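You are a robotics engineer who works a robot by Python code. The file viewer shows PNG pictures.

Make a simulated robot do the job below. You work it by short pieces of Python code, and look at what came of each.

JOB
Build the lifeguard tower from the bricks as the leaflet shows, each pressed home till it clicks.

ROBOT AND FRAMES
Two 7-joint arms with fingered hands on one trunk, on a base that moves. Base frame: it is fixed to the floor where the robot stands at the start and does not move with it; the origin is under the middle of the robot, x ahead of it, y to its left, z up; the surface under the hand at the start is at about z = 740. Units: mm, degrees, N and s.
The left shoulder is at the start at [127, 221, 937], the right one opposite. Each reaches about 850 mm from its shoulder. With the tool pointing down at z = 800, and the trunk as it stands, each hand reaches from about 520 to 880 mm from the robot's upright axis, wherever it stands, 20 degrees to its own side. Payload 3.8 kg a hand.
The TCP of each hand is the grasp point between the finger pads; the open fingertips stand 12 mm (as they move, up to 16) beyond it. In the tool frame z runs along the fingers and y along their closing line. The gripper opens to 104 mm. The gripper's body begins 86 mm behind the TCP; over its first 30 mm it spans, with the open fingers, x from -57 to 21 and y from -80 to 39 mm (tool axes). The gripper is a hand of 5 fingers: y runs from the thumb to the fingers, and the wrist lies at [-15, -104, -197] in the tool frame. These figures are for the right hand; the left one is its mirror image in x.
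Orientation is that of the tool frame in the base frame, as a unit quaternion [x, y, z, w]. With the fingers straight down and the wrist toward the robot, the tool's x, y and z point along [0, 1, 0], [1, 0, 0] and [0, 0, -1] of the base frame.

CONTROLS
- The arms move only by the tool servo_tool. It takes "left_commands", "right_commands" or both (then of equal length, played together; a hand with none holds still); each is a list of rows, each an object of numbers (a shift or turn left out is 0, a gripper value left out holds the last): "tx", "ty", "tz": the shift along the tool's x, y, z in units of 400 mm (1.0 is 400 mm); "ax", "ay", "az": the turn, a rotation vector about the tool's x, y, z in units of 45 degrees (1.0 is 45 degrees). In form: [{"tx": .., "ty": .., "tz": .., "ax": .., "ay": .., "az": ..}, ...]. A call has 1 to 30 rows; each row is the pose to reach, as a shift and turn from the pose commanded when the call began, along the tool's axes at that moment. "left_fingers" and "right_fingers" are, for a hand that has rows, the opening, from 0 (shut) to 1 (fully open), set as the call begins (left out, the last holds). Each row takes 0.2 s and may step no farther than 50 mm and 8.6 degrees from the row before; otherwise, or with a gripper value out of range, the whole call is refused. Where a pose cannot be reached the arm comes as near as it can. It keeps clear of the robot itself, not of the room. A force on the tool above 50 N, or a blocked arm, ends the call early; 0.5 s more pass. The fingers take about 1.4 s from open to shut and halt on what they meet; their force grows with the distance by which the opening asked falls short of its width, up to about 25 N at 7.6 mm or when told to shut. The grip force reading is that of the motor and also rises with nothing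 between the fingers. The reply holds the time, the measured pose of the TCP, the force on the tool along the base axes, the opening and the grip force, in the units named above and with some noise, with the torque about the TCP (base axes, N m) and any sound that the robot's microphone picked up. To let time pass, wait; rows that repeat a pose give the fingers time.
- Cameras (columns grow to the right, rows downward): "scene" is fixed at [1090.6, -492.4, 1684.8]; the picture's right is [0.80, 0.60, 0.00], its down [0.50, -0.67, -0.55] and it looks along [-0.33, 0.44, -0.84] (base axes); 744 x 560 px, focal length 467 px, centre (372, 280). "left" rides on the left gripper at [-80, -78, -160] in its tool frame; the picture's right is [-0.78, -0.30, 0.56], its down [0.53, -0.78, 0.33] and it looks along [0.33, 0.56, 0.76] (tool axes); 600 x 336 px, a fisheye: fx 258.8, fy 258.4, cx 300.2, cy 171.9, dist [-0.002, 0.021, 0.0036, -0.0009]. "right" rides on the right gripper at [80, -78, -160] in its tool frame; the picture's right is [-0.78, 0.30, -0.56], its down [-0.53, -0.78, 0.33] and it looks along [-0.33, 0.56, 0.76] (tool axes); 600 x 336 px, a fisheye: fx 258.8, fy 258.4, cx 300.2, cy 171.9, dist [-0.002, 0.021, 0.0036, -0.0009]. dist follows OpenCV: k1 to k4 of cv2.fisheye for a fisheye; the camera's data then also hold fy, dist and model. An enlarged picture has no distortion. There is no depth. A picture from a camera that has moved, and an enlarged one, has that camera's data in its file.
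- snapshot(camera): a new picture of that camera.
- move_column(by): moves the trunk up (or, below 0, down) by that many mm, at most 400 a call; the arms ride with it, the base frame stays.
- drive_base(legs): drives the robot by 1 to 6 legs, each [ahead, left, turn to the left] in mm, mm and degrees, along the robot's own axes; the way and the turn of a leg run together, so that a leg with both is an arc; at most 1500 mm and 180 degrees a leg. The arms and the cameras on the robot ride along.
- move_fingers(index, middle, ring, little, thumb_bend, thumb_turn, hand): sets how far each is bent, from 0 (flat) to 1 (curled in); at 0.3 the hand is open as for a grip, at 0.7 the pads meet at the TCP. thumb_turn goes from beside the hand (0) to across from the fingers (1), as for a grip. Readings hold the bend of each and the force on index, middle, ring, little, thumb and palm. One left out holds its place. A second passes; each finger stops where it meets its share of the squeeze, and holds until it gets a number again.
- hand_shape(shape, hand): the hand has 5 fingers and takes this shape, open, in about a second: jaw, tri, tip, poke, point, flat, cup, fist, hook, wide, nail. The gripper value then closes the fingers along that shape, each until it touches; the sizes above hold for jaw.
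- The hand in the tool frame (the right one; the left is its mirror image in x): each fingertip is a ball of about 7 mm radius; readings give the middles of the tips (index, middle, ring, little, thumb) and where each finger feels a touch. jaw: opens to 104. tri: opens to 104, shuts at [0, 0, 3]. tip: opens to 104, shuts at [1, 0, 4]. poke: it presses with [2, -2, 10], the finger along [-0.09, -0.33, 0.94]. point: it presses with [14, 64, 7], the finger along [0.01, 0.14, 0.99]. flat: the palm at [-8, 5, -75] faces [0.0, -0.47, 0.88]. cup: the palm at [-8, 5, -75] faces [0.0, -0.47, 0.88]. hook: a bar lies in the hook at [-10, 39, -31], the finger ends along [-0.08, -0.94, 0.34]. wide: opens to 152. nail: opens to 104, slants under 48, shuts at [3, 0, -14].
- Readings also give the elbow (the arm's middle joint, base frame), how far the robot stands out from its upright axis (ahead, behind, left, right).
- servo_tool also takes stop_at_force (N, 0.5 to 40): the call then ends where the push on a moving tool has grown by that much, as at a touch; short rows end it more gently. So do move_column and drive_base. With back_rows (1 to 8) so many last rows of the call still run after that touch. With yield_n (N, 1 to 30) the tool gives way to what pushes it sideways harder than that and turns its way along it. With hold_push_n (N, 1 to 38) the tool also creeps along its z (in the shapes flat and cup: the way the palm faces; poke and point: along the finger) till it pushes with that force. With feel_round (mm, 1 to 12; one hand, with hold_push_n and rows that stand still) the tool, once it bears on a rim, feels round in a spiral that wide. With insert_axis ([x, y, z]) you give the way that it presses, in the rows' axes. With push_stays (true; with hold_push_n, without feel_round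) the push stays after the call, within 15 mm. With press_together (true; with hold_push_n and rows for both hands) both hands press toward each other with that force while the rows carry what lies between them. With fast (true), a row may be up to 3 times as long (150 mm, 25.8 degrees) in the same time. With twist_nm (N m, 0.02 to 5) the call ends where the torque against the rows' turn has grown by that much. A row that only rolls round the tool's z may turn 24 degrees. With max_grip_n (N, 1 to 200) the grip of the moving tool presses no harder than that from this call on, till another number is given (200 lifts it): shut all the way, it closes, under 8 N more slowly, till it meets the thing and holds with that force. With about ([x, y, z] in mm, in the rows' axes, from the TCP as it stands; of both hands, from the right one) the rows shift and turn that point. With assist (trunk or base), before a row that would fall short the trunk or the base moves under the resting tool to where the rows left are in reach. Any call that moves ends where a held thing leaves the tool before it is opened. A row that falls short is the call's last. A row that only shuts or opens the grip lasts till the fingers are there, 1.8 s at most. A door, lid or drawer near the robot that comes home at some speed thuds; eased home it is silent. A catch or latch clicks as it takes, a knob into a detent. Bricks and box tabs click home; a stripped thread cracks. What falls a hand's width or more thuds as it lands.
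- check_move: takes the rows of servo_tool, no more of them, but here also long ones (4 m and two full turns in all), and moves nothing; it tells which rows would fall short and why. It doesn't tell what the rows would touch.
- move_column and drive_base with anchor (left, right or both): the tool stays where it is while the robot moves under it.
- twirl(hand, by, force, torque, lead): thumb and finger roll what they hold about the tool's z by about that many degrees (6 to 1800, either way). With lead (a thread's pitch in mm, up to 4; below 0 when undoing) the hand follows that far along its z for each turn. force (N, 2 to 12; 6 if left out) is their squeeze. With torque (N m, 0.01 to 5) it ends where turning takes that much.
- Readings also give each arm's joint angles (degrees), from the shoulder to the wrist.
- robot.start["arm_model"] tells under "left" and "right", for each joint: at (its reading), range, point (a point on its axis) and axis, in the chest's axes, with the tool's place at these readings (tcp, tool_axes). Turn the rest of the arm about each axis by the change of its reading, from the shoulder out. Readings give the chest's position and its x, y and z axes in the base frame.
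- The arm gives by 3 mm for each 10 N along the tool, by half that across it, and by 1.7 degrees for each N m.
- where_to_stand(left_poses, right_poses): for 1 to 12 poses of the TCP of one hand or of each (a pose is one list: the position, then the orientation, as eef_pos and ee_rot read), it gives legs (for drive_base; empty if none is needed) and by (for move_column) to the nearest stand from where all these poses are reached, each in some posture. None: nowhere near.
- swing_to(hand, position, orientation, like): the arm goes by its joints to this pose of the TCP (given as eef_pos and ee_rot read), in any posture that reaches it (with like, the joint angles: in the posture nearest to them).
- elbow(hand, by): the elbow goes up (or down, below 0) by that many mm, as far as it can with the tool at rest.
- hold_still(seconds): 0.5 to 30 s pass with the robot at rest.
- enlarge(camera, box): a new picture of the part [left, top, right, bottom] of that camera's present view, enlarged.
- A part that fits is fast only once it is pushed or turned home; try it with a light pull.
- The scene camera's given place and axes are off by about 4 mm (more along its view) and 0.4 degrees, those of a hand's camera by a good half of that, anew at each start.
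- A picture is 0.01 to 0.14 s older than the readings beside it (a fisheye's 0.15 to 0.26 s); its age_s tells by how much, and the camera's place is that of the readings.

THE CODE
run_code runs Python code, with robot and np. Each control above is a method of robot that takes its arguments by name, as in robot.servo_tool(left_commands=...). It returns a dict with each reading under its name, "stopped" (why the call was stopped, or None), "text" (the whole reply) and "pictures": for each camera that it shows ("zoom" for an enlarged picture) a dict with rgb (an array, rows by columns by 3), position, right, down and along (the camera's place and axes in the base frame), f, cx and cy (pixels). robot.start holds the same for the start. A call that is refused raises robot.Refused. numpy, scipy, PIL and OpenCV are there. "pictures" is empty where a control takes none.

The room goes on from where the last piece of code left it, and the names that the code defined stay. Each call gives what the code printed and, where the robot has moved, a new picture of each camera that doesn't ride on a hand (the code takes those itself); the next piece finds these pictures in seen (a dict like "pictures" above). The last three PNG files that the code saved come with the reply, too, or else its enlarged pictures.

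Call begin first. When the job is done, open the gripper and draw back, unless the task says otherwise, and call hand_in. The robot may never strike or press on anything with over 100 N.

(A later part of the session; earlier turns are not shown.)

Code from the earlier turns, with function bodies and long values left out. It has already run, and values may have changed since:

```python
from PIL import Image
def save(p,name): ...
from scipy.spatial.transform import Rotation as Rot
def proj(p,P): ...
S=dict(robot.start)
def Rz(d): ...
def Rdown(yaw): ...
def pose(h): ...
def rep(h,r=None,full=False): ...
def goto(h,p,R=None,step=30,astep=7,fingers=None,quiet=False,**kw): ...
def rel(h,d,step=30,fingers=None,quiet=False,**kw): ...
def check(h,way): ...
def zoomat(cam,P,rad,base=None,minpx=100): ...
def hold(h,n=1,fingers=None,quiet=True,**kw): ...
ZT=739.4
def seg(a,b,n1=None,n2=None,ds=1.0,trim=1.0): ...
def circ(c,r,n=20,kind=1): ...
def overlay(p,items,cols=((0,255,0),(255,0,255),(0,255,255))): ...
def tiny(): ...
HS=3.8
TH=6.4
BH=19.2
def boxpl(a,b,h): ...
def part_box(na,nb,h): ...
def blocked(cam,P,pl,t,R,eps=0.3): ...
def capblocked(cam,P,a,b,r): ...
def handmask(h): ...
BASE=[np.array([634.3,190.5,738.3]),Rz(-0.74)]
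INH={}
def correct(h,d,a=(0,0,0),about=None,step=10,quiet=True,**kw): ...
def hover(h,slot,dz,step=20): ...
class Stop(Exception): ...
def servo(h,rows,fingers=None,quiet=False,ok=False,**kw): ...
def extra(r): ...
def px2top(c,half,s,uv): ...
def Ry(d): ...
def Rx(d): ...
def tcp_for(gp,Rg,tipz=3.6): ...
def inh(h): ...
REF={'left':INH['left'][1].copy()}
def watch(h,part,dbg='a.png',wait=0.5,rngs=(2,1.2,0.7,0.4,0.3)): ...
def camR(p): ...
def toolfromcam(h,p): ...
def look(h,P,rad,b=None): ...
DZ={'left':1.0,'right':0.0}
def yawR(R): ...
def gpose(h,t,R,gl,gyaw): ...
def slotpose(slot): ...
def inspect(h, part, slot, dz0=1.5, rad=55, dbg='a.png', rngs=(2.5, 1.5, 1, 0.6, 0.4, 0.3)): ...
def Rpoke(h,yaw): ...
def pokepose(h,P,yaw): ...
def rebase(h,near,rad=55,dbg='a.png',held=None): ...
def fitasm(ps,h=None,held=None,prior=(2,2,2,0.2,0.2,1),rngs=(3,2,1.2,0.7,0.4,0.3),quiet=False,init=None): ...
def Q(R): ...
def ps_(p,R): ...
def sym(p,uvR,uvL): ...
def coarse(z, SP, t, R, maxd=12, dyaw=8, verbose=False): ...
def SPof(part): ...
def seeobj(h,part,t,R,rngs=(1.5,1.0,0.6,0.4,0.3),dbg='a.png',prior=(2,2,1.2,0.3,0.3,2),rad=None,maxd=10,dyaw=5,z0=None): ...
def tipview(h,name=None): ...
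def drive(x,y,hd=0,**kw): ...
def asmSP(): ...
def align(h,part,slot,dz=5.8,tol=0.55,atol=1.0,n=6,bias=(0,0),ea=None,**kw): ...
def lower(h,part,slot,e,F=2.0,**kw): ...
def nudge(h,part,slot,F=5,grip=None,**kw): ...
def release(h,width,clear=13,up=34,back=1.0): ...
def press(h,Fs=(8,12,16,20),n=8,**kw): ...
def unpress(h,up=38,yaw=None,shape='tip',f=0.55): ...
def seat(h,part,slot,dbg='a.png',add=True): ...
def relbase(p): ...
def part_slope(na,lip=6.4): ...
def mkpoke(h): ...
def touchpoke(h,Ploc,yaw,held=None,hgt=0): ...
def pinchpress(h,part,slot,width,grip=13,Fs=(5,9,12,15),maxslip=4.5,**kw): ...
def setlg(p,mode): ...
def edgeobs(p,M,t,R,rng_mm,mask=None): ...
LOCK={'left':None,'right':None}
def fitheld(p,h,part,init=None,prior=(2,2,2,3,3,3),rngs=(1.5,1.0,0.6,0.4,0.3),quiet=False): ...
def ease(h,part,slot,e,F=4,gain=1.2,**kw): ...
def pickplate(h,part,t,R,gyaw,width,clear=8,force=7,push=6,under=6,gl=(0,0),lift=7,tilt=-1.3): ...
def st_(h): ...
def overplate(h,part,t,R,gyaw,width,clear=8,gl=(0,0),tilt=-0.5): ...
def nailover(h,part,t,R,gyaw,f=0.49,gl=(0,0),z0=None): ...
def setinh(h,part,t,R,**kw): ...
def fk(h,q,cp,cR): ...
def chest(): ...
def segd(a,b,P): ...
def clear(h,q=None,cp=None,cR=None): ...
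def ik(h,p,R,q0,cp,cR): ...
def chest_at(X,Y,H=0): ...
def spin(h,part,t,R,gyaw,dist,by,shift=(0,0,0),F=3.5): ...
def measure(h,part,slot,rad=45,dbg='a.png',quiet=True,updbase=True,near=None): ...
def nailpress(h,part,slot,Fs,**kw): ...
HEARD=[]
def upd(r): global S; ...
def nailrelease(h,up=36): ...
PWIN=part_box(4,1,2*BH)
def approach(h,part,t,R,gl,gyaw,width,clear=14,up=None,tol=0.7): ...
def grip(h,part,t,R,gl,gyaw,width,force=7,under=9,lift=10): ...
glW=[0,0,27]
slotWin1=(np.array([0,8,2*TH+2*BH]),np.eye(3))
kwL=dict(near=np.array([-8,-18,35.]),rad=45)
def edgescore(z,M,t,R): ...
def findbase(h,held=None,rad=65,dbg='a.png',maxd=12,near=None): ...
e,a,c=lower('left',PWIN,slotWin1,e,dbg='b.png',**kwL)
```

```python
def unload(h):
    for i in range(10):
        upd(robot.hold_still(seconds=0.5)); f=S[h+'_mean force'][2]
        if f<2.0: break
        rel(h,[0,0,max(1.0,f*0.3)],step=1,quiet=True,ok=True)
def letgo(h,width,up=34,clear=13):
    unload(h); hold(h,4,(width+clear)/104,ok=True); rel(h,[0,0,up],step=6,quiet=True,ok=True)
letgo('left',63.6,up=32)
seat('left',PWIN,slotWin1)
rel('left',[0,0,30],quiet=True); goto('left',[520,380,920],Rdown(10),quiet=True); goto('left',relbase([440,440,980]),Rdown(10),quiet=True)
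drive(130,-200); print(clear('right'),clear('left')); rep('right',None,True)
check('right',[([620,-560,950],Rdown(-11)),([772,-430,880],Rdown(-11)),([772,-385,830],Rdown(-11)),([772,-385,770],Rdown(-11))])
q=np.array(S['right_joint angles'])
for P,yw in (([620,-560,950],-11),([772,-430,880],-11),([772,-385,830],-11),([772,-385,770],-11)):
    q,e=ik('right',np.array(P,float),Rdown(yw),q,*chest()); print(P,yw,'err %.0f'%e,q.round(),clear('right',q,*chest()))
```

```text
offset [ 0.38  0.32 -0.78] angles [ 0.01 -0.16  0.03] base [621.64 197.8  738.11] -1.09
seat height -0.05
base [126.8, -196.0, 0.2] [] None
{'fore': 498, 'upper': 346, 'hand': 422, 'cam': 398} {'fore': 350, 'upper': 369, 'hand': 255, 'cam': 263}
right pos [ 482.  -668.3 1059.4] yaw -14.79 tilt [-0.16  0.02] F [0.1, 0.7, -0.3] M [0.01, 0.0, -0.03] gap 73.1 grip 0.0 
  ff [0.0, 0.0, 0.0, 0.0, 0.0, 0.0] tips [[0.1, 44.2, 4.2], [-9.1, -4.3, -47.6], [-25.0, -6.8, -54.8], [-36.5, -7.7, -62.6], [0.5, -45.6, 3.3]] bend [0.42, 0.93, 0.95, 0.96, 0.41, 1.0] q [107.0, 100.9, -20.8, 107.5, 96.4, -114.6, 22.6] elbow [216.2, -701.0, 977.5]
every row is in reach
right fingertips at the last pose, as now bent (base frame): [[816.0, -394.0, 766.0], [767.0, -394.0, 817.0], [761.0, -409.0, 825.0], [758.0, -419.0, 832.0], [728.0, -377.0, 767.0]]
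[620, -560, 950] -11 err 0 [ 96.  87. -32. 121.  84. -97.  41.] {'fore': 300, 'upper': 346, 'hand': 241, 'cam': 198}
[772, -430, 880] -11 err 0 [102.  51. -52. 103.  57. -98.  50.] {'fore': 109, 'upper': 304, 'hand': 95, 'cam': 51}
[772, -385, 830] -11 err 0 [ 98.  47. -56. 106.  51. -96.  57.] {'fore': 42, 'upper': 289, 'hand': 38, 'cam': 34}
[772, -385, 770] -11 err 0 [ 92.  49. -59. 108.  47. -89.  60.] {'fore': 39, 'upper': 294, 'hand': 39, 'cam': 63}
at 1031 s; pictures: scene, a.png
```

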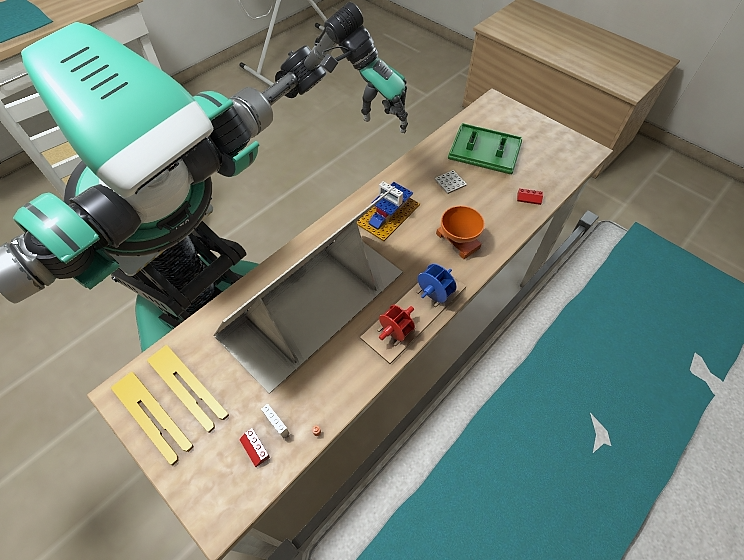

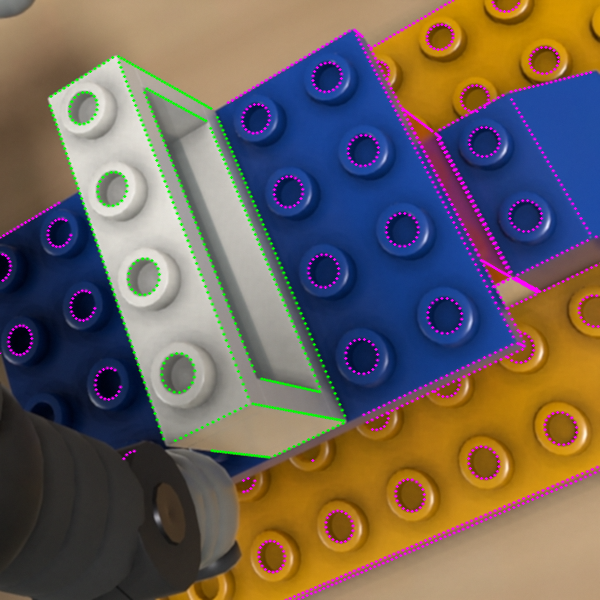

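```python
goto('right',[640,-580,920],Rdown(-11),quiet=True); goto('right',[770,-520,840],Rdown(-11)@Ry(25),quiet=True); print(clear('right'),S['right_elbow'],S['right_joint angles'])
q=np.array(S['right_joint angles'])
for P,th in (([772,-385,830],25),([772,-385,800],25),([772,-385,770],25),([772,-385,770],20),([772,-385,770],30)):
    q,e=ik('right',np.array(P,float),Rdown(-11)@Ry(th),q,*chest()); print(P,th,'err %.0f'%e,q.round(),clear('right',q,*chest()),fk('right',q,*chest())[2][3].round())
tWR,RWR=seeobj('right',PWIN,np.array([772,-385,738.7]),Rz(-11.5),maxd=7.5,dbg='a.png')
```

```text
{'fore': 251, 'upper': 344, 'hand': 239, 'cam': 155} [350.4, -691.2, 905.5] [79.1, 73.7, -38.1, 101.9, 80.9, -65.8, 42.6]
[772, -385, 830] 25 err 0 [ 85.  59. -45. 111.  64. -74.  63.] {'fore': 117, 'upper': 322, 'hand': 110, 'cam': 31} [ 415. -653.  877.]
[772, -385, 800] 25 err 0 [ 81.  60. -46. 112.  61. -70.  64.] {'fore': 117, 'upper': 324, 'hand': 114, 'cam': 38} [ 407. -656.  869.]
[772, -385, 770] 25 err 0 [ 78.  60. -47. 112.  59. -66.  64.] {'fore': 119, 'upper': 325, 'hand': 118, 'cam': 52} [ 400. -658.  862.]
[772, -385, 770] 20 err 0 [ 80.  58. -49. 111.  56. -71.  64.] {'fore': 104, 'upper': 320, 'hand': 104, 'cam': 50} [ 412. -651.  863.]
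[772, -385, 770] 30 err 0 [ 75.  63. -46. 112.  62. -60.  65.] {'fore': 134, 'upper': 330, 'hand': 132, 'cam': 58} [ 388. -664.  862.]
  fit [ 772.58 -382.9   739.25] [  0.01  -0.26 -10.72] n 573 inl 0.80
at 1035 s; pictures: scene, a.png
```

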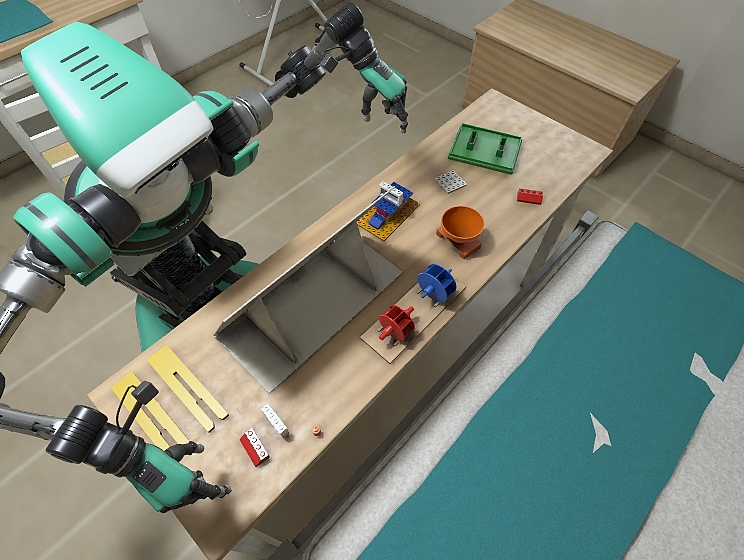

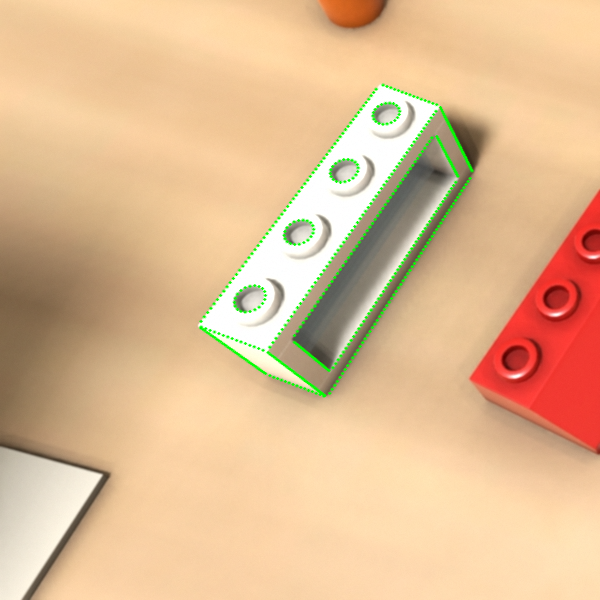

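```python
TILT={'left':0,'right':0}
def gpose(h,t,R,gl,gyaw):
    Rg=Rdown(yawR(R)+gyaw)@Ry(TILT[h]); return t+R@np.asarray(gl,float)+[0,0,DZ[h]]-3.6*Rg[:,2],Rg
TILT['right']=35
p,Rg=gpose('right',tWR,RWR,glW,0)
q=np.array(S['right_joint angles'])
for d in ([-5,-45,45],[0,-12,22],[0,0,0],[0,0,15]):
    q,e=ik('right',p+d,Rg,q,*chest()); print(d,'err %.0f'%e,clear('right',q,*chest()),fk('right',q,*chest())[2][3].round())
goto('right',p+[-5,-45,45],Rg,step=12,astep=4,fingers=76/104,quiet=True)
t,R=seeobj('right',PWIN,tWR,RWR,maxd=6,dbg=None); p,Rg=gpose('right',t,R,glW,0)
goto('right',p+[-1,-8,22],Rg,step=6,quiet=True,stop_at_force=3); print(clear('right'))
t,R=seeobj('right',PWIN,t,R,maxd=6,dbg=None)
for i in range(4):
    p,Rg=gpose('right',t,R,glW,0); e=p-pose('right')[0]; print('err',e)
    if np.abs(e[:2]).max()<0.8 and abs(e[2])<1.2: break
    r_=goto('right',p-e*0.05,Rg,step=2.5,stop_at_force=2,quiet=True)
    if r_['stopped']: break
    t,R=seeobj('right',PWIN,t,R,maxd=6)
print(clear('right'),S['right_elbow'])
```

```text
[-5, -45, 45] err 0 {'fore': 192, 'upper': 342, 'hand': 177, 'cam': 97} [ 360. -683.  885.]
[0, -12, 22] err 0 {'fore': 159, 'upper': 336, 'hand': 152, 'cam': 71} [ 376. -672.  869.]
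[0, 0, 0] err 0 {'fore': 149, 'upper': 333, 'hand': 145, 'cam': 68} [ 378. -669.  860.]
[0, 0, 15] err 0 {'fore': 148, 'upper': 333, 'hand': 142, 'cam': 63} [ 381. -669.  864.]
  fit [ 772.93 -382.31  738.8 ] [ -0.    -0.33 -10.64] n 574 inl 0.90
{'fore': 156, 'upper': 337, 'hand': 149, 'cam': 68}
  fit [ 772.   -382.35  738.  ] [  0.    -0.14 -10.78] n 424 inl 0.86
err [  0.16   7.27 -21.4 ]
  fit [ 772.17 -383.45  739.54] [  0.05  -0.33 -10.73] n 436 inl 0.84
err [ 0.17  0.48 -1.17]
{'fore': 152, 'upper': 335, 'hand': 148, 'cam': 69} [377.8, -671.6, 865.9]
at 1043 s; pictures: scene, a.png
```

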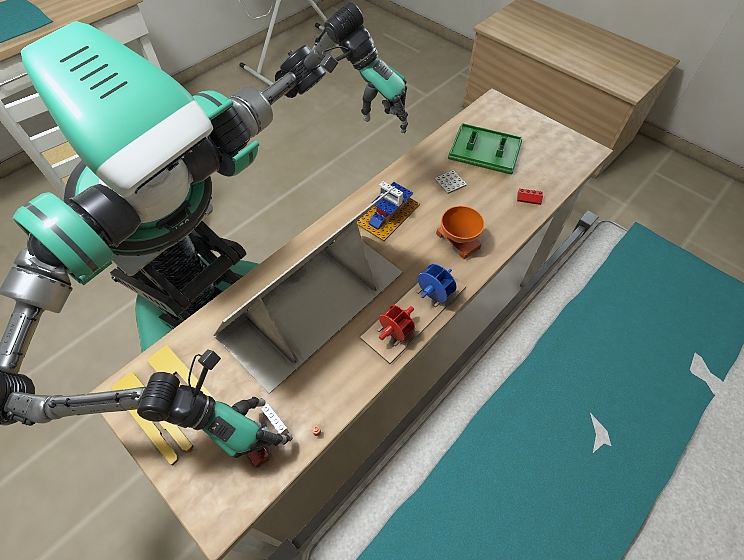

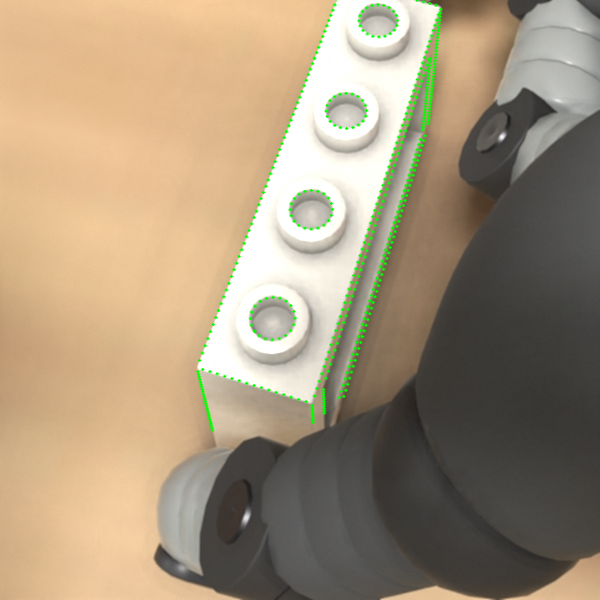

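```python
def grip(h,part,t,R,gl,gyaw,width,force=7,under=9,lift=10):
    LOCK[h]=None; p0,R0=pose(h); INH[h]=(R0.T@(t-p0),R0.T@R); REF[h]=INH[h][1].copy()
    r=hold(h,3,max(0,(width-under)/104),max_grip_n=force); print(st_(h))
    t,R=setinh(h,part,t,R)
    if lift:
        rel(h,[0,0,lift],step=5,quiet=True); return watch(h,part,rngs=(1.5,1,.6,.4,.3))
def setdown(h,part,F=1.8):
    t,R=watch(h,part,rngs=(1.5,1,.6,.4,.3),dbg=None)
    a=np.degrees(Rot.from_matrix(R@Rz(yawR(R)).T).as_rotvec()); hgt=t[2]-(ZT-DZ[h])
    correct(h,[0,0,-(hgt-4)],-a,about=t,step=6)
    rel(h,[0,0,-7],step=0.9,stop_at_force=F,quiet=True)
    return watch(h,part,rngs=(1.5,1,.6,.4,.3),dbg=None)
t,R=grip('right',PWIN,t,R,glW,0,63.6,force=6)
rel('right',[-2,-15,26],step=5,quiet=True); print(clear('right'))
rel('right',[-5,-140,0],step=12,quiet=True); print(S['right_elbow'])
t,R=setdown('right',PWIN)
hold('right',4,78/104,ok=True); rel('right',[0,-4,36],step=6,quiet=True,ok=True)
TILT['right']=0
goto('right',[t[0],t[1],815],Rdown(yawR(R)),astep=4,quiet=True); print(clear('right'),S['right_elbow'])
t,R=seeobj('right',PWIN,t,R,maxd=7)
```

```text
[772.5, -385.4, 771.4] ff [5.6, 5.7] touch [[1.2, 32.5, 3.8], [0.2, -31.6, 3.1]] tips [-0.1, 37.7, 3.4] [0.1, -36.8, 2.6]
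  fit [ 772.83 -383.81  739.23] [  0.05  -0.2  -10.54] n 393 inl 0.79
inhand [-16.56   0.81  27.59] [-0.43  0.09 -0.16] world [ 772.55 -384.36  749.55] [  0.11  -0.48 -10.68] gap 59.3 ff [5.4, 0.0, 0.0, 0.1, 5.5, 0.0]
{'fore': 164, 'upper': 338, 'hand': 154, 'cam': 72}
[317.0, -704.0, 915.7]
inhand [-16.51   0.4   27.33] [-0.07  0.03  0.06] world [ 765.2  -538.03  775.4 ] [  0.05   0.   -10.63] gap 59.3 ff [5.5, 0.1, 0.0, 0.1, 5.4, 0.0]
right pos [ 766.2 -540.9  771.2] yaw -10.83 tilt [34.34 -6.64] F [0.1, -0.3, 1.1] M [0.01, 0.02, -0.02] gap 59.6 grip 6.0 ["stopped in row 7 (right hand): the force on the tool changed by as much as was asked; the commanded pose now lies on the row's line, as far along as the tool got"]
inhand [-16.33   0.58  27.56] [-0.52  0.44 -0.6 ] world [ 766.48 -539.28  737.94] [  0.18  -0.78 -10.33] gap 60.2 ff [5.4, 0.0, 0.1, 0.0, 5.5, 0.1]
{'fore': 193, 'upper': 337, 'hand': 193, 'cam': 110} [388.1, -674.1, 893.3]
  fit [ 765.9  -539.    737.51] [  0.04  -0.3  -10.6 ] n 576 inl 0.81
at 1062 s; pictures: scene, a.png
```

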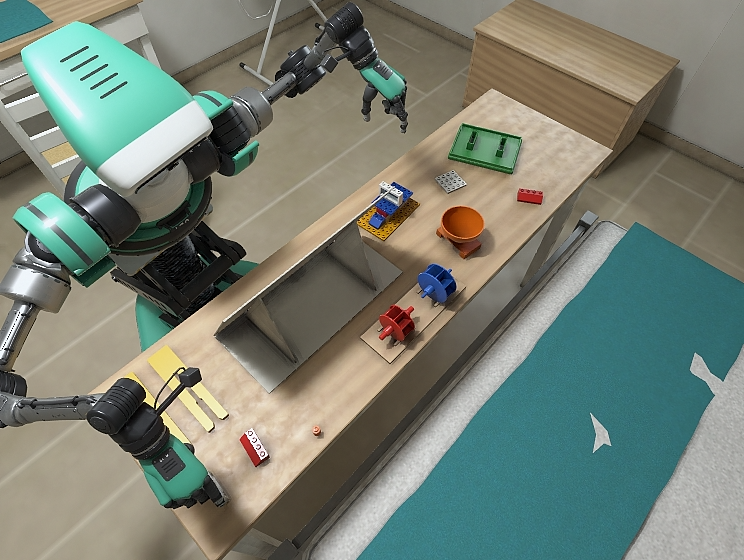

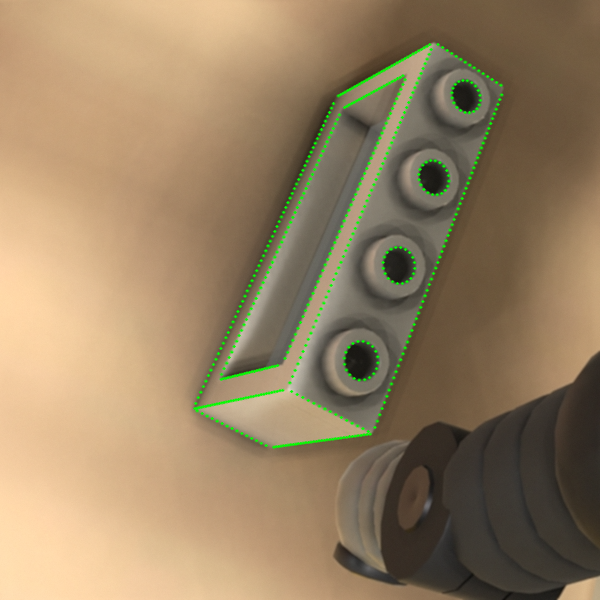

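```python
t,R=approach('right',PWIN,t,R,glW,0,63.6,clear=12)
t,R=grip('right',PWIN,t,R,glW,0,63.6,force=6)
def carry_left(part,z=810,X=50,Y=480):
    p=pose('right')[0]; goto('right',[p[0],p[1],z],step=10,quiet=True)
    X0,Y0,_=S['robot x, y, heading']
    goto('right',[X0+482,-525,z],Rdown(0),step=14,astep=4,quiet=True)
    drive(-8,-125); print(pose('right')[0],clear('right'))
    assert pose('right')[0][0]<484
    drive(X,Y); print(pose('right')[0],clear('right'))
    watch('right',part,rngs=(1.5,1,.6,.4,.3),dbg=None)
carry_left(PWIN)
slotWin2=(np.array([0,56,2*TH+2*BH]),np.eye(3))
goto('right',[540,290,860],Rdown(0),step=14,quiet=True)
goto('right',[600,275,875],Rdown(0),step=14,quiet=True)
findbase('right',PWIN,near=BASE[0]+[-10,35,30],rad=60)
```

```text
fit [ 766.68 -538.7   738.04] [  0.15  -0.32 -10.53] n 555 inl 0.79
  fit [ 766.09 -539.66  738.19] [  0.02  -0.27 -10.49] n 525 inl 0.77
err [-0.27 -0.01 -0.3 ] 0.2
[767.3, -539.5, 769.3] ff [5.1, 5.3] touch [[-0.1, 31.4, 4.1], [0.2, -32.9, 3.3]] tips [-0.4, 35.8, 3.5] [0.2, -38.7, 3.5]
  fit [ 765.99 -539.69  738.43] [  0.03  -0.72 -10.02] n 506 inl 0.79
inhand [-0.   -0.48 31.41] [-0.9  -0.06 -0.03] world [ 765.95 -539.65  748.82] [-0.14 -0.95 -9.98] gap 61.2 ff [5.1, 0.1, 0.0, 0.0, 5.1, 0.1]
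base [-4.6, -127.7, 0.1] [] None
[ 471.6 -456.7  811. ] {'fore': 300, 'upper': 458, 'hand': 199, 'cam': 230}
base [48.8, 476.6, 0.0] [] None
[526.7 141.9 810.2] {'fore': 266, 'upper': 473, 'hand': 142, 'cam': 260}
inhand [-0.12 -0.62 31.62] [-0.26 -0.03  0.02] world [527.54 142.55 778.08] [0.37 0.17 0.09] gap 60.7 ff [4.8, 0.1, 0.1, 0.1, 4.8, 0.0]
  findbase [0.77 0.48 0.32 0.3  0.4 ] [622.34 198.62 739.49] -0.91 moved [0.7  0.82]
at 1085 s; pictures: scene, a.png
```

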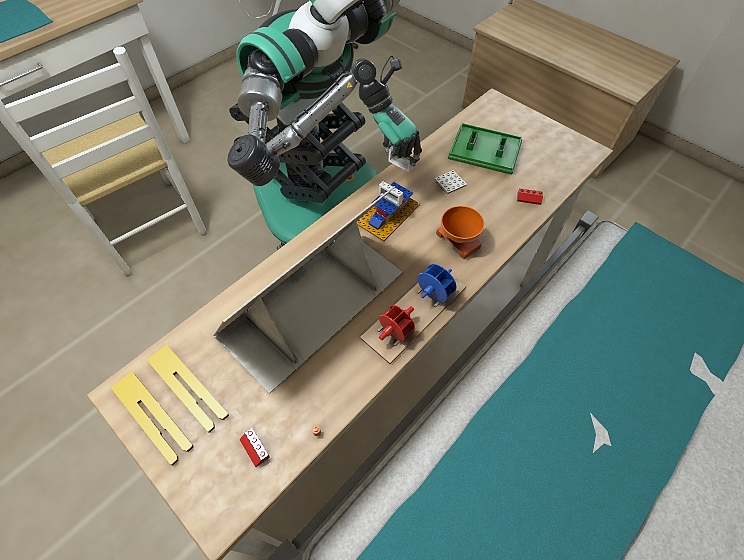

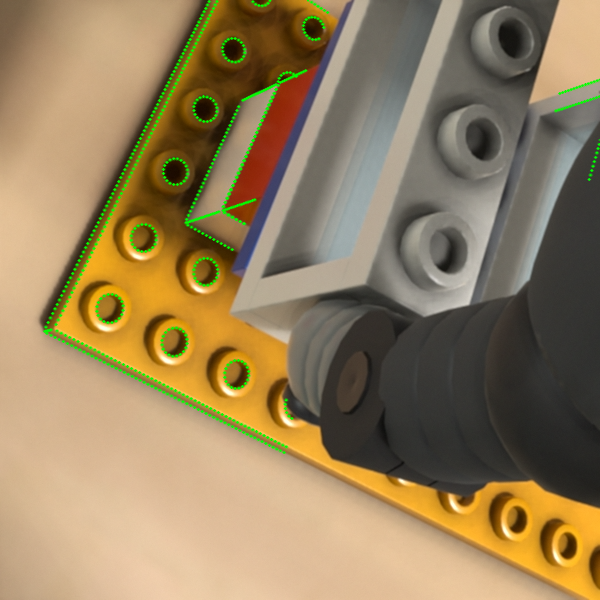

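```python
kwR=dict(near=np.array([-12,45,25.]),rad=42)
hover('right',slotWin2,25,step=8); e,a,c=measure('right',PWIN,slotWin2,**kwR)
correct('right',[-e[0],-e[1],9-e[2]],-a*0.8,about=c,step=4)
e,a,c=align('right',PWIN,slotWin2,tol=0.45,atol=0.8,**kwR)
e,a,c=lower('right',PWIN,slotWin2,e,**kwR)
save(zoomat('scene',BASE[0]+[0,20,40],20),'b.png')
```

```text
right pos [623.4 252.9 849. ] yaw -1.62 tilt [-0.16 -0.16] F [0.2, 0.1, 0.2] M [-0.01, -0.01, -0.01] gap 59.0 grip 6.2 []
offset [-1.02 -0.23 26.43] angles [ 0.34  0.62 -0.4 ] base [623.11 199.68 737.51] -0.84 inhand [ 0.34 -0.77 31.46]
offset [1.16 0.06 8.95] angles [ 0.19 -0.12  0.09] base [621.83 199.92 738.49] -0.88 inhand [ 0.33 -0.76 31.49]
offset [-0.19  0.37  6.85] angles [ 0.17 -0.14  0.1 ] base [621.59 199.05 739.07] -0.98 inhand [ 0.33 -0.82 31.33]
right pos [623.2 253.9 824.5] yaw -0.97 tilt [-0.41 -0.89] F [0.1, -0.5, 0.0] M [-0.01, 0.01, -0.02] gap 59.8 grip 6.1 ["stopped in row 6 (right hand): the force on the tool changed by as much as was asked; the commanded pose now lies on the row's line, as far along as the tool got"]
offset [ 0.23 -0.34  2.95] angles [-0.04 -0.06  0.2 ] base [621.75 198.6  737.81] -0.53 inhand [-0.19 -0.96 31.51]
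at 1092 s; pictures: scene, a.png, b.png
```

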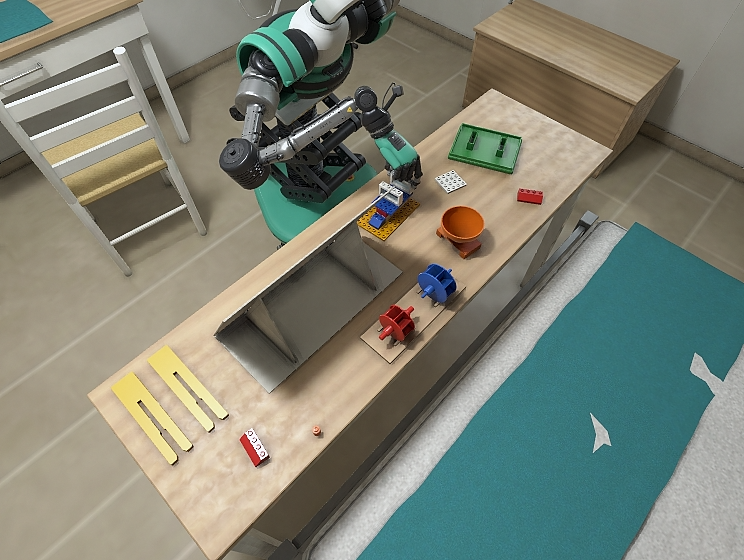

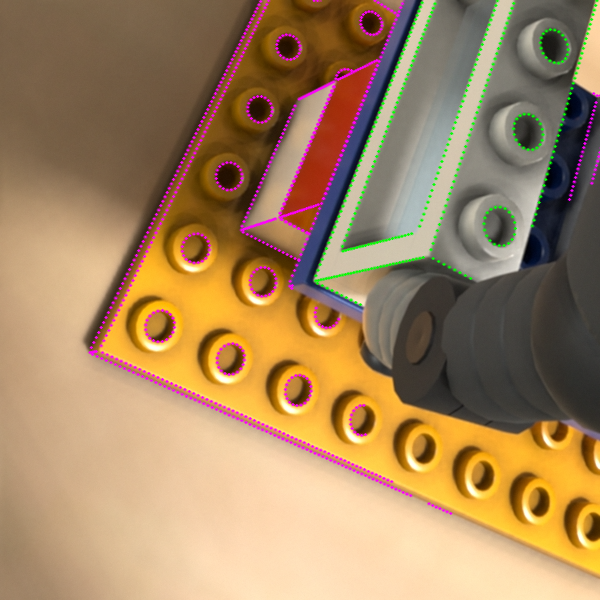

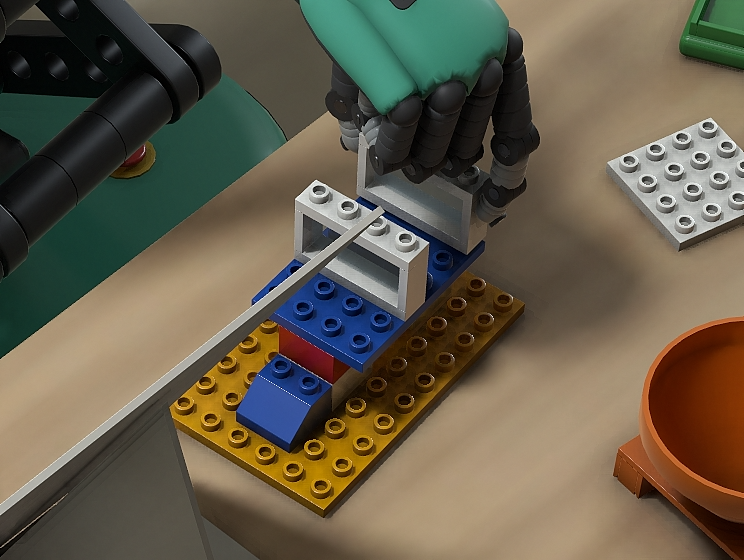

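```python
def pinchpress(h,part,slot,width,grip=13,Fs=(5,9,12,14),maxslip=4.5,**kw):
    hold(h,2,max(0,(width-10)/104),max_grip_n=grip); z0=INH[h][0][2]; n0=len(HEARD); LOCK[h]=None
    for F in Fs:
        r=hold(h,8,hold_push_n=F,yield_n=1.0,quiet=True); print('  F',F,S[h+'_contact_force'],[S[h+'_finger forces'][i] for i in (0,4)])
        e,a,c=measure(h,part,slot,**kw)
        if any('click' in x[1] for x in HEARD[n0:]): return True
        if np.abs(e[:2]).max()>1.3 or np.abs(a).max()>4 or z0-INH[h][0][2]>maxslip: break
    return False
ok=pinchpress('right',PWIN,slotWin2,63.6,dbg=None,**kwR); print(ok)
if ok:
    letgo('right',63.6,up=32); seat('right',PWIN,slotWin2)
else: tiny()
```

```text
F 5 [-0.1, -0.1, 5.6] [13.3, 12.5]
offset [ 0.3  -0.34  2.32] angles [ 0.39 -0.87  0.05] base [622.24 198.72 739.79] -0.70 inhand [ 0.24 -0.48 31.09]
  F 9 [-1.4, -0.1, 8.2] [13.2, 13.5]
offset [ 0.22 -0.33  2.18] angles [-1.09 -0.98  0.06] base [623.2  198.55 737.77] -0.79 inhand [-0.45 -0.77 30.4 ]
  F 12 [-0.2, 0.2, 12.2] [13.5, 13.2]
offset [ 0.22 -0.34  0.21] angles [-0.43 -1.12  0.13] base [623.17 198.41 737.81] -0.78 inhand [-0.32 -0.64 29.96]
   >>> 1101.1 heard: click
right pos [623.5 254.2 819.3] yaw -1.13 tilt [-0.34 -1.46] F [0.1, -0.3, 12.9] M [-0.01, 0.09, 0.01] gap 57.3 grip 12.8 ['heard: click']
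  F 14 [0.1, -0.3, 12.9] [13.4, 13.4]
offset [ 0.32 -0.31 -0.67] angles [-0.06 -0.07  0.18] base [622.59 198.45 738.24] -0.80 inhand [-0.31 -1.05 29.01]
True
offset [ 0.15 -0.24 -0.47] angles [-0.13 -0.19  0.14] base [622.14 198.49 737.62] -0.71
seat height 0.08
at 1112 s; pictures: scene, a.png
```

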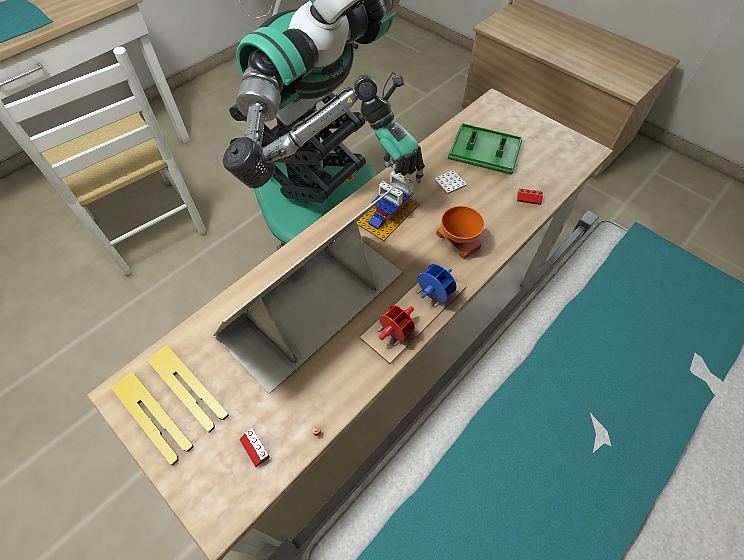

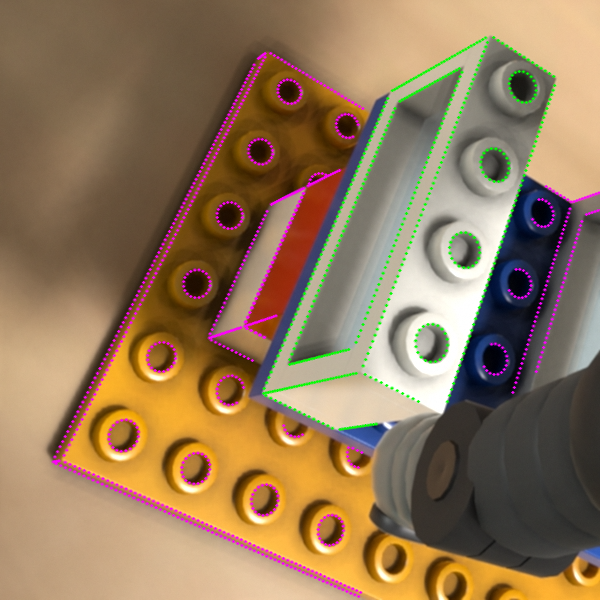

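```python
def go_right(X=130,Y=-200):
    rel('right',[0,0,35],quiet=True); goto('right',relbase([470,-300,950]),Rdown(0),quiet=True); goto('right',relbase([420,-420,980]),Rdown(0),quiet=True)
    drive(X,Y); print(pose('right')[0],clear('right'),clear('left'))
def part_cyl(r=7.85):
    n=44; th=np.arange(n)*2*np.pi/n; c,s=np.cos(th),np.sin(th); o=0*th
    topc=np.c_[r*c,r*s,o+BH,-s,c,o,o,o,o+1,c,s,o,o]; bot=np.c_[r*c,r*s,o,-s,c,o,c,s,o,c,s,o,o]
    pl=np.vstack([np.c_[c[::4],s[::4],o[::4],o[::4]+r],[0,0,1,BH],[0,0,-1,0]])
    return dict(M=np.vstack([topc,bot,circ([0,0,BH+HS],2.85,24)]),pl=pl,h=BH,IJ=np.zeros((1,2)))
PC=part_cyl()
q=np.array(S['right_joint angles'])
go_right()
goto('right',[720,-540,900],Rdown(30),quiet=True,fingers=0.35); goto('right',[835,-400,830],Rdown(40),step=20,quiet=True); print(clear('right'),S['right_elbow'])
goto('right',[845,-355,800],Rdown(40),step=15,quiet=True); print(clear('right'),S['right_elbow'])
tC,RC=seeobj('right',PC,np.array([849,-349,738.7]),Rz(40),maxd=9,dyaw=0,prior=(2,2,0.7,.3,.3,.01))
```

```text
base [127.1, -188.8, -0.8] [] None
[ 545.3 -613.6  977.1] {'fore': 405, 'upper': 353, 'hand': 327, 'cam': 309} {'fore': 346, 'upper': 370, 'hand': 250, 'cam': 260}
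{'fore': 158, 'upper': 268, 'hand': 161, 'cam': 68} [483.7, -581.6, 889.0]
{'fore': 125, 'upper': 245, 'hand': 134, 'cam': 72} [490.4, -564.1, 879.8]
  fit [ 845.92 -346.73  738.31] [-0.06 -0.08 40.  ] n 87 inl 0.68
at 1125 s; pictures: scene, a.png
```

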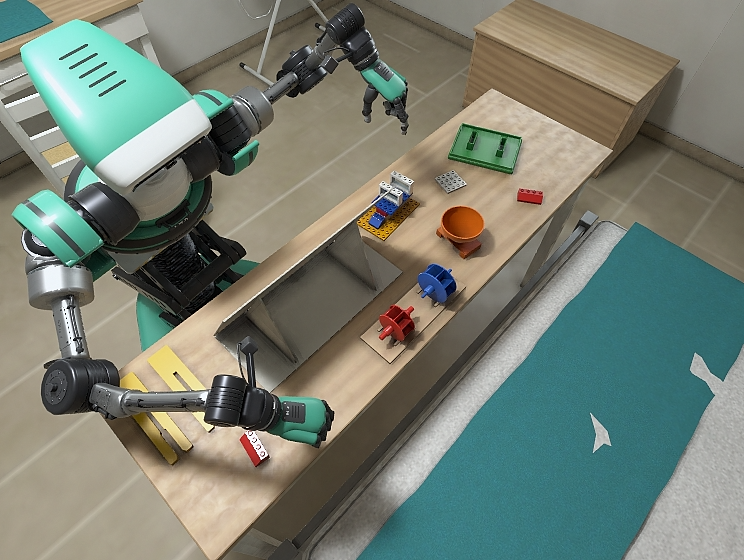

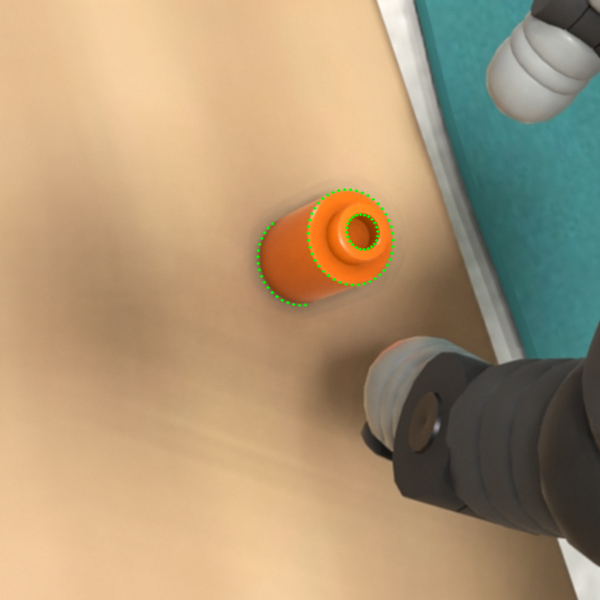

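```python
def addsil(part,az,r=7.85):
    E=[]
    for s in (-86,86):
        a_=np.radians(az+s); n=[np.cos(np.radians(az)),np.sin(np.radians(az)),0]
        E.append(seg([r*np.cos(a_),r*np.sin(a_),0],[r*np.cos(a_),r*np.sin(a_),BH],n,n))
    return dict(part,M=np.vstack([part['M']]+E))
PCh=addsil(PC,134.5)
_seeobj=seeobj
def seeobj(h,part,t,R,**kw):
    if len(part['IJ'])==1: kw=dict(kw,dyaw=0,prior=(2,2,0.7,.3,.3,.01),rad=24)
    return _seeobj(h,part,t,R,**kw)
glC=[0,0,13.3]
t,R=approach('right',PCh,tC,RC,glC,0,15.7,clear=14,tol=0.6)
print(clear('right'),S['right_elbow'],S['right_fingertips'])
```

```text
fit [ 846.59 -346.64  738.19] [-0.03 -0.18 40.  ] n 123 inl 0.71
  fit [ 846.42 -347.98  738.15] [-0.06 -0.11 40.  ] n 123 inl 0.79
err [-1.01 -0.33  0.17] -0.1
  fit [ 846.6  -347.35  738.34] [-0.01 -0.09 40.  ] n 123 inl 0.78
err [ 0.36  0.39 -0.5 ] 0.2
{'fore': 132, 'upper': 243, 'hand': 140, 'cam': 95} [489.8, -562.4, 860.7] [[-0.6, 22.0, 4.2], [-8.3, -4.1, -46.8], [-24.7, -7.5, -55.6], [-35.9, -8.1, -62.0], [-0.1, -23.6, 2.0]]
at 1131 s; pictures: scene, a.png
```

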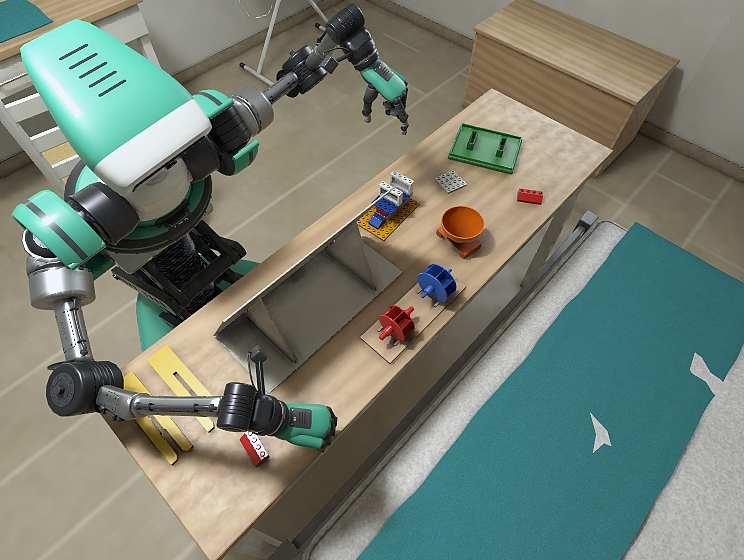

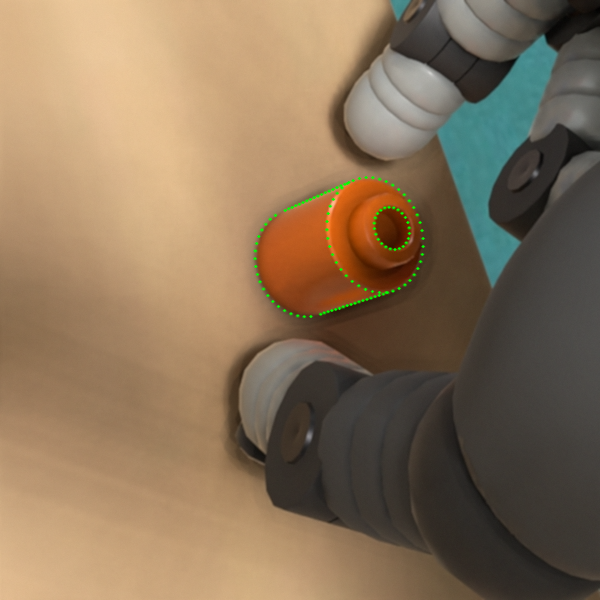

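```python
t,R=grip('right',PCh,t,R,glC,0,15.7,force=4,under=9,lift=0); LOCK['right']=INH['right'][0][2]; print(LOCK)
rel('right',[-2,0,4],step=2,quiet=True); watch('right',PCh,rngs=(1.2,.8,.5,.3)); 
rel('right',[-50,-10,0],step=6,quiet=True)
for i in range(3): watch('right',PCh,wait=3,rngs=(1.2,.8,.5,.3)); print(st_('right'))
```

```text
[845.3, -347.8, 756.6] ff [3.5, 3.6] touch [[-0.3, 5.7, 4.1], [0.4, -9.5, 3.2]] tips [0.9, 11.0, 4.3] [-0.1, -15.0, 3.0]
  fit [ 844.51 -348.85  738.71] [ 0.21 -0.08 40.  ] n 89 inl 0.63
Traceback (most recent call last):
  File "code127", line 2, in <module>
    t,R=grip('right',PCh,t,R,glC,0,15.7,force=4,under=9,lift=0); LOCK['right']=INH['right'][0][2]; print(LOCK)
    ^^^
TypeError: cannot unpack non-iterable NoneType object
at 1133 s; pictures: scene, 1877_zoom.png
```

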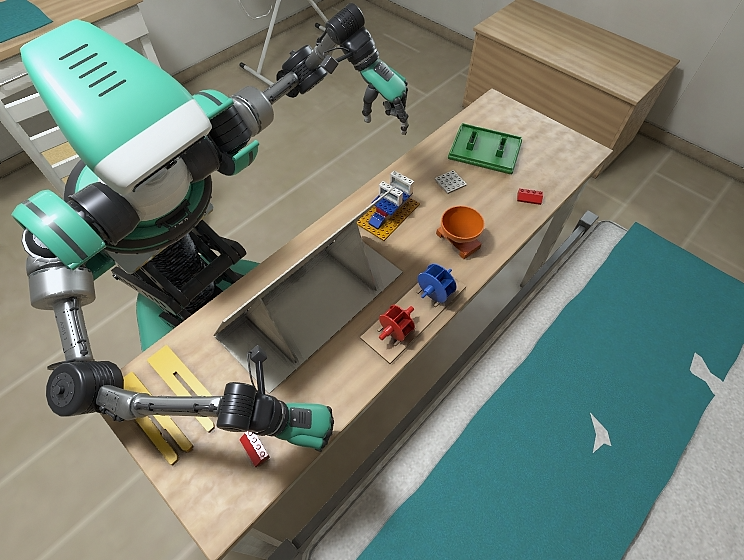

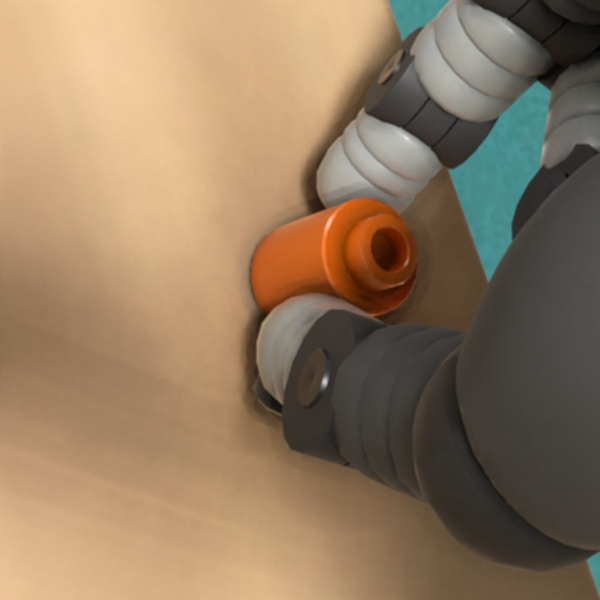

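```python
LOCK['right']=INH['right'][0][2]; print(LOCK)
rel('right',[-2,0,5],step=2,quiet=True); watch('right',PCh,rngs=(1.2,.8,.5,.3),dbg=None)
rel('right',[-50,-10,0],step=6,quiet=True)
for i in range(3): watch('right',PCh,wait=3,rngs=(1.2,.8,.5,.3)); print(st_('right'))
```

```text
{'left': None, 'right': np.float64(17.82991397438578)}
inhand [ 0.16 -1.48 17.83] [-1.41  0.29  0.01] world [ 841.97 -348.82  743.61] [ 0.24 -1.36 40.03] gap 13.2 ff [3.5, 0.0, 0.1, 0.0, 3.5, 0.1]
inhand [ 0.32 -1.19 17.83] [0.99 0.46 0.01] world [ 791.73 -357.27  743.85] [ 0.5   1.   40.03] gap 13.7 ff [3.6, 0.0, 0.1, 0.0, 3.6, 0.1]
[np.float64(792.7951380083528), np.float64(-356.7822786661319), np.float64(761.6886720596722)] ff [3.6, 3.6] touch [[0.5, 6.9, 3.5], [0.7, -9.0, 2.8]] tips [1.7, 12.1, 3.6] [0.1, -14.9, 1.6]
inhand [ 0.24 -1.16 17.83] [-1.11  0.67  0.11] world [ 791.78 -357.3   743.84] [ 0.7  -1.1  39.92] gap 14.2 ff [3.3, 0.1, 0.0, 0.1, 3.3, 0.1]
[np.float64(792.7797717900625), np.float64(-356.7802508186212), np.float64(761.6777956291799)] ff [3.3, 3.3] touch [[0.1, 6.1, 4.3], [0.0, -8.9, 3.3]] tips [0.9, 11.4, 3.9] [0.4, -16.0, 2.8]
inhand [-0.28 -0.75 17.83] [ 0.7  -0.03  0.13] world [ 792.45 -357.44  743.85] [ 0.01  0.71 39.9 ] gap 14.1 ff [3.3, 0.0, 0.0, 0.0, 3.2, 0.0]
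[np.float64(792.7951380083528), np.float64(-356.7822786661319), np.float64(761.6886720596722)] ff [3.3, 3.2] touch [[-0.1, 7.4, 3.5], [-0.6, -8.8, 3.8]] tips [0.7, 11.6, 3.3] [-0.9, -15.6, 2.0]
at 1145 s; pictures: scene, a.png
```

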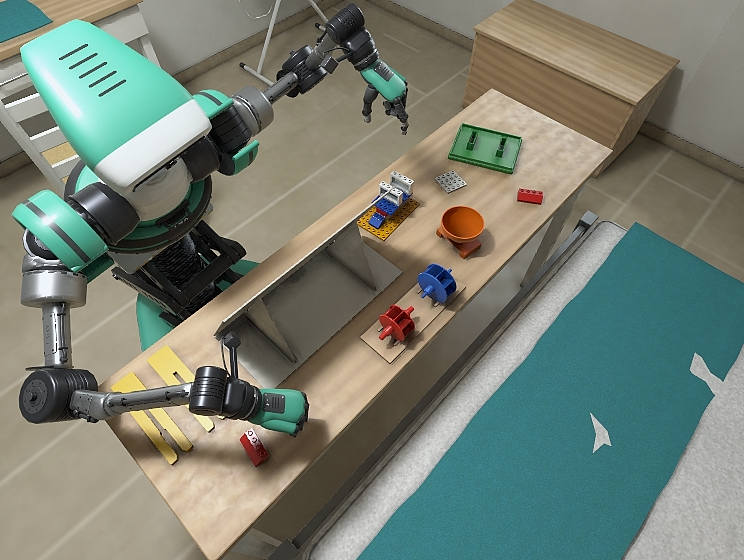

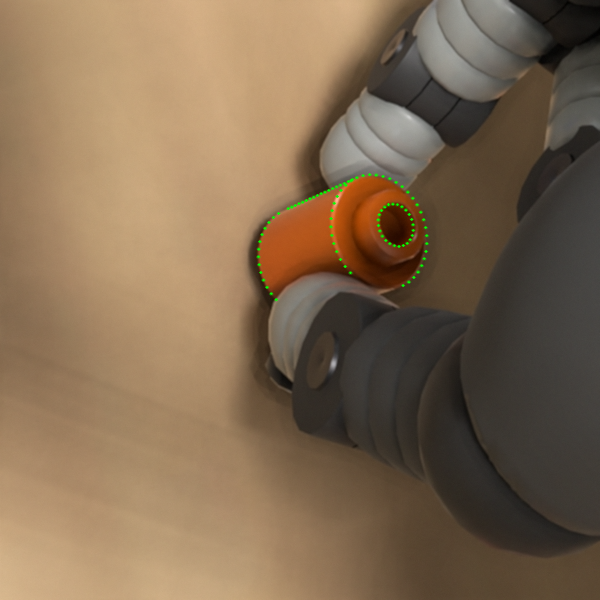

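```python
rel('right',[12,-5,0],step=6,quiet=True); print(clear('right'))
for i in range(6): watch('right',PCh,wait=4,rngs=(1.2,.8,.5,.3)); print('    ',[x for x in S['right_touch'] if x],S['right_fingertips'][0],S['right_fingertips'][4])
```

```text
{'fore': 123, 'upper': 276, 'hand': 123, 'cam': 59}
inhand [-0.15 -1.34 17.83] [-0.15 -0.21  0.11] world [ 802.86 -363.37  743.81] [-0.25 -0.11 39.81] gap 12.5 ff [3.4, 0.1, 0.0, 0.0, 3.4, 0.0]
     [[0.7, 6.3, 4.1], [0.8, -9.2, 2.7]] [1.4, 10.3, 4.5] [-0.1, -14.5, 3.7]
inhand [-0.21 -1.31 17.83] [-0.23 -0.23  0.11] world [ 802.92 -363.4   743.81] [-0.26 -0.19 39.81] gap 12.5 ff [3.3, 0.0, 0.0, 0.0, 3.3, 0.0]
     [[-0.6, 5.8, 4.0], [-0.3, -8.4, 3.0]] [1.4, 10.3, 4.5] [-0.1, -14.5, 3.7]
inhand [-0.21 -1.3  17.83] [-0.26 -0.23  0.11] world [ 802.92 -363.4   743.81] [-0.26 -0.22 39.81] gap 12.5 ff [3.3, 0.0, 0.0, 0.1, 3.4, 0.0]
     [[0.3, 6.3, 4.5], [0.3, -8.9, 2.6]] [1.4, 10.3, 4.5] [-0.1, -14.5, 3.7]
inhand [-0.2  -1.32 17.83] [-0.26 -0.23  0.11] world [ 802.91 -363.4   743.82] [-0.27 -0.22 39.81] gap 12.5 ff [3.3, 0.1, 0.1, 0.0, 3.3, 0.0]
     [[0.5, 5.5, 2.8], [-0.6, -9.6, 2.7]] [1.4, 10.3, 4.5] [-0.1, -14.5, 3.7]
inhand [-0.2  -1.32 17.83] [-0.27 -0.23  0.12] world [ 802.92 -363.4   743.82] [-0.27 -0.23 39.81] gap 12.5 ff [3.4, 0.0, 0.0, 0.0, 3.4, 0.0]
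     [[0.4, 5.5, 3.8], [0.4, -10.1, 3.8]] [1.4, 10.3, 4.5] [-0.1, -14.5, 3.7]
inhand [-0.21 -1.3  17.83] [-0.29 -0.22  0.12] world [ 802.92 -363.4   743.81] [-0.26 -0.25 39.81] gap 12.5 ff [3.4, 0.0, 0.0, 0.0, 3.5, 0.0]
     [[0.4, 5.3, 3.2], [0.7, -9.0, 2.7]] [1.4, 10.3, 4.5] [-0.1, -14.5, 3.7]
at 1170 s; pictures: scene, a.png
```

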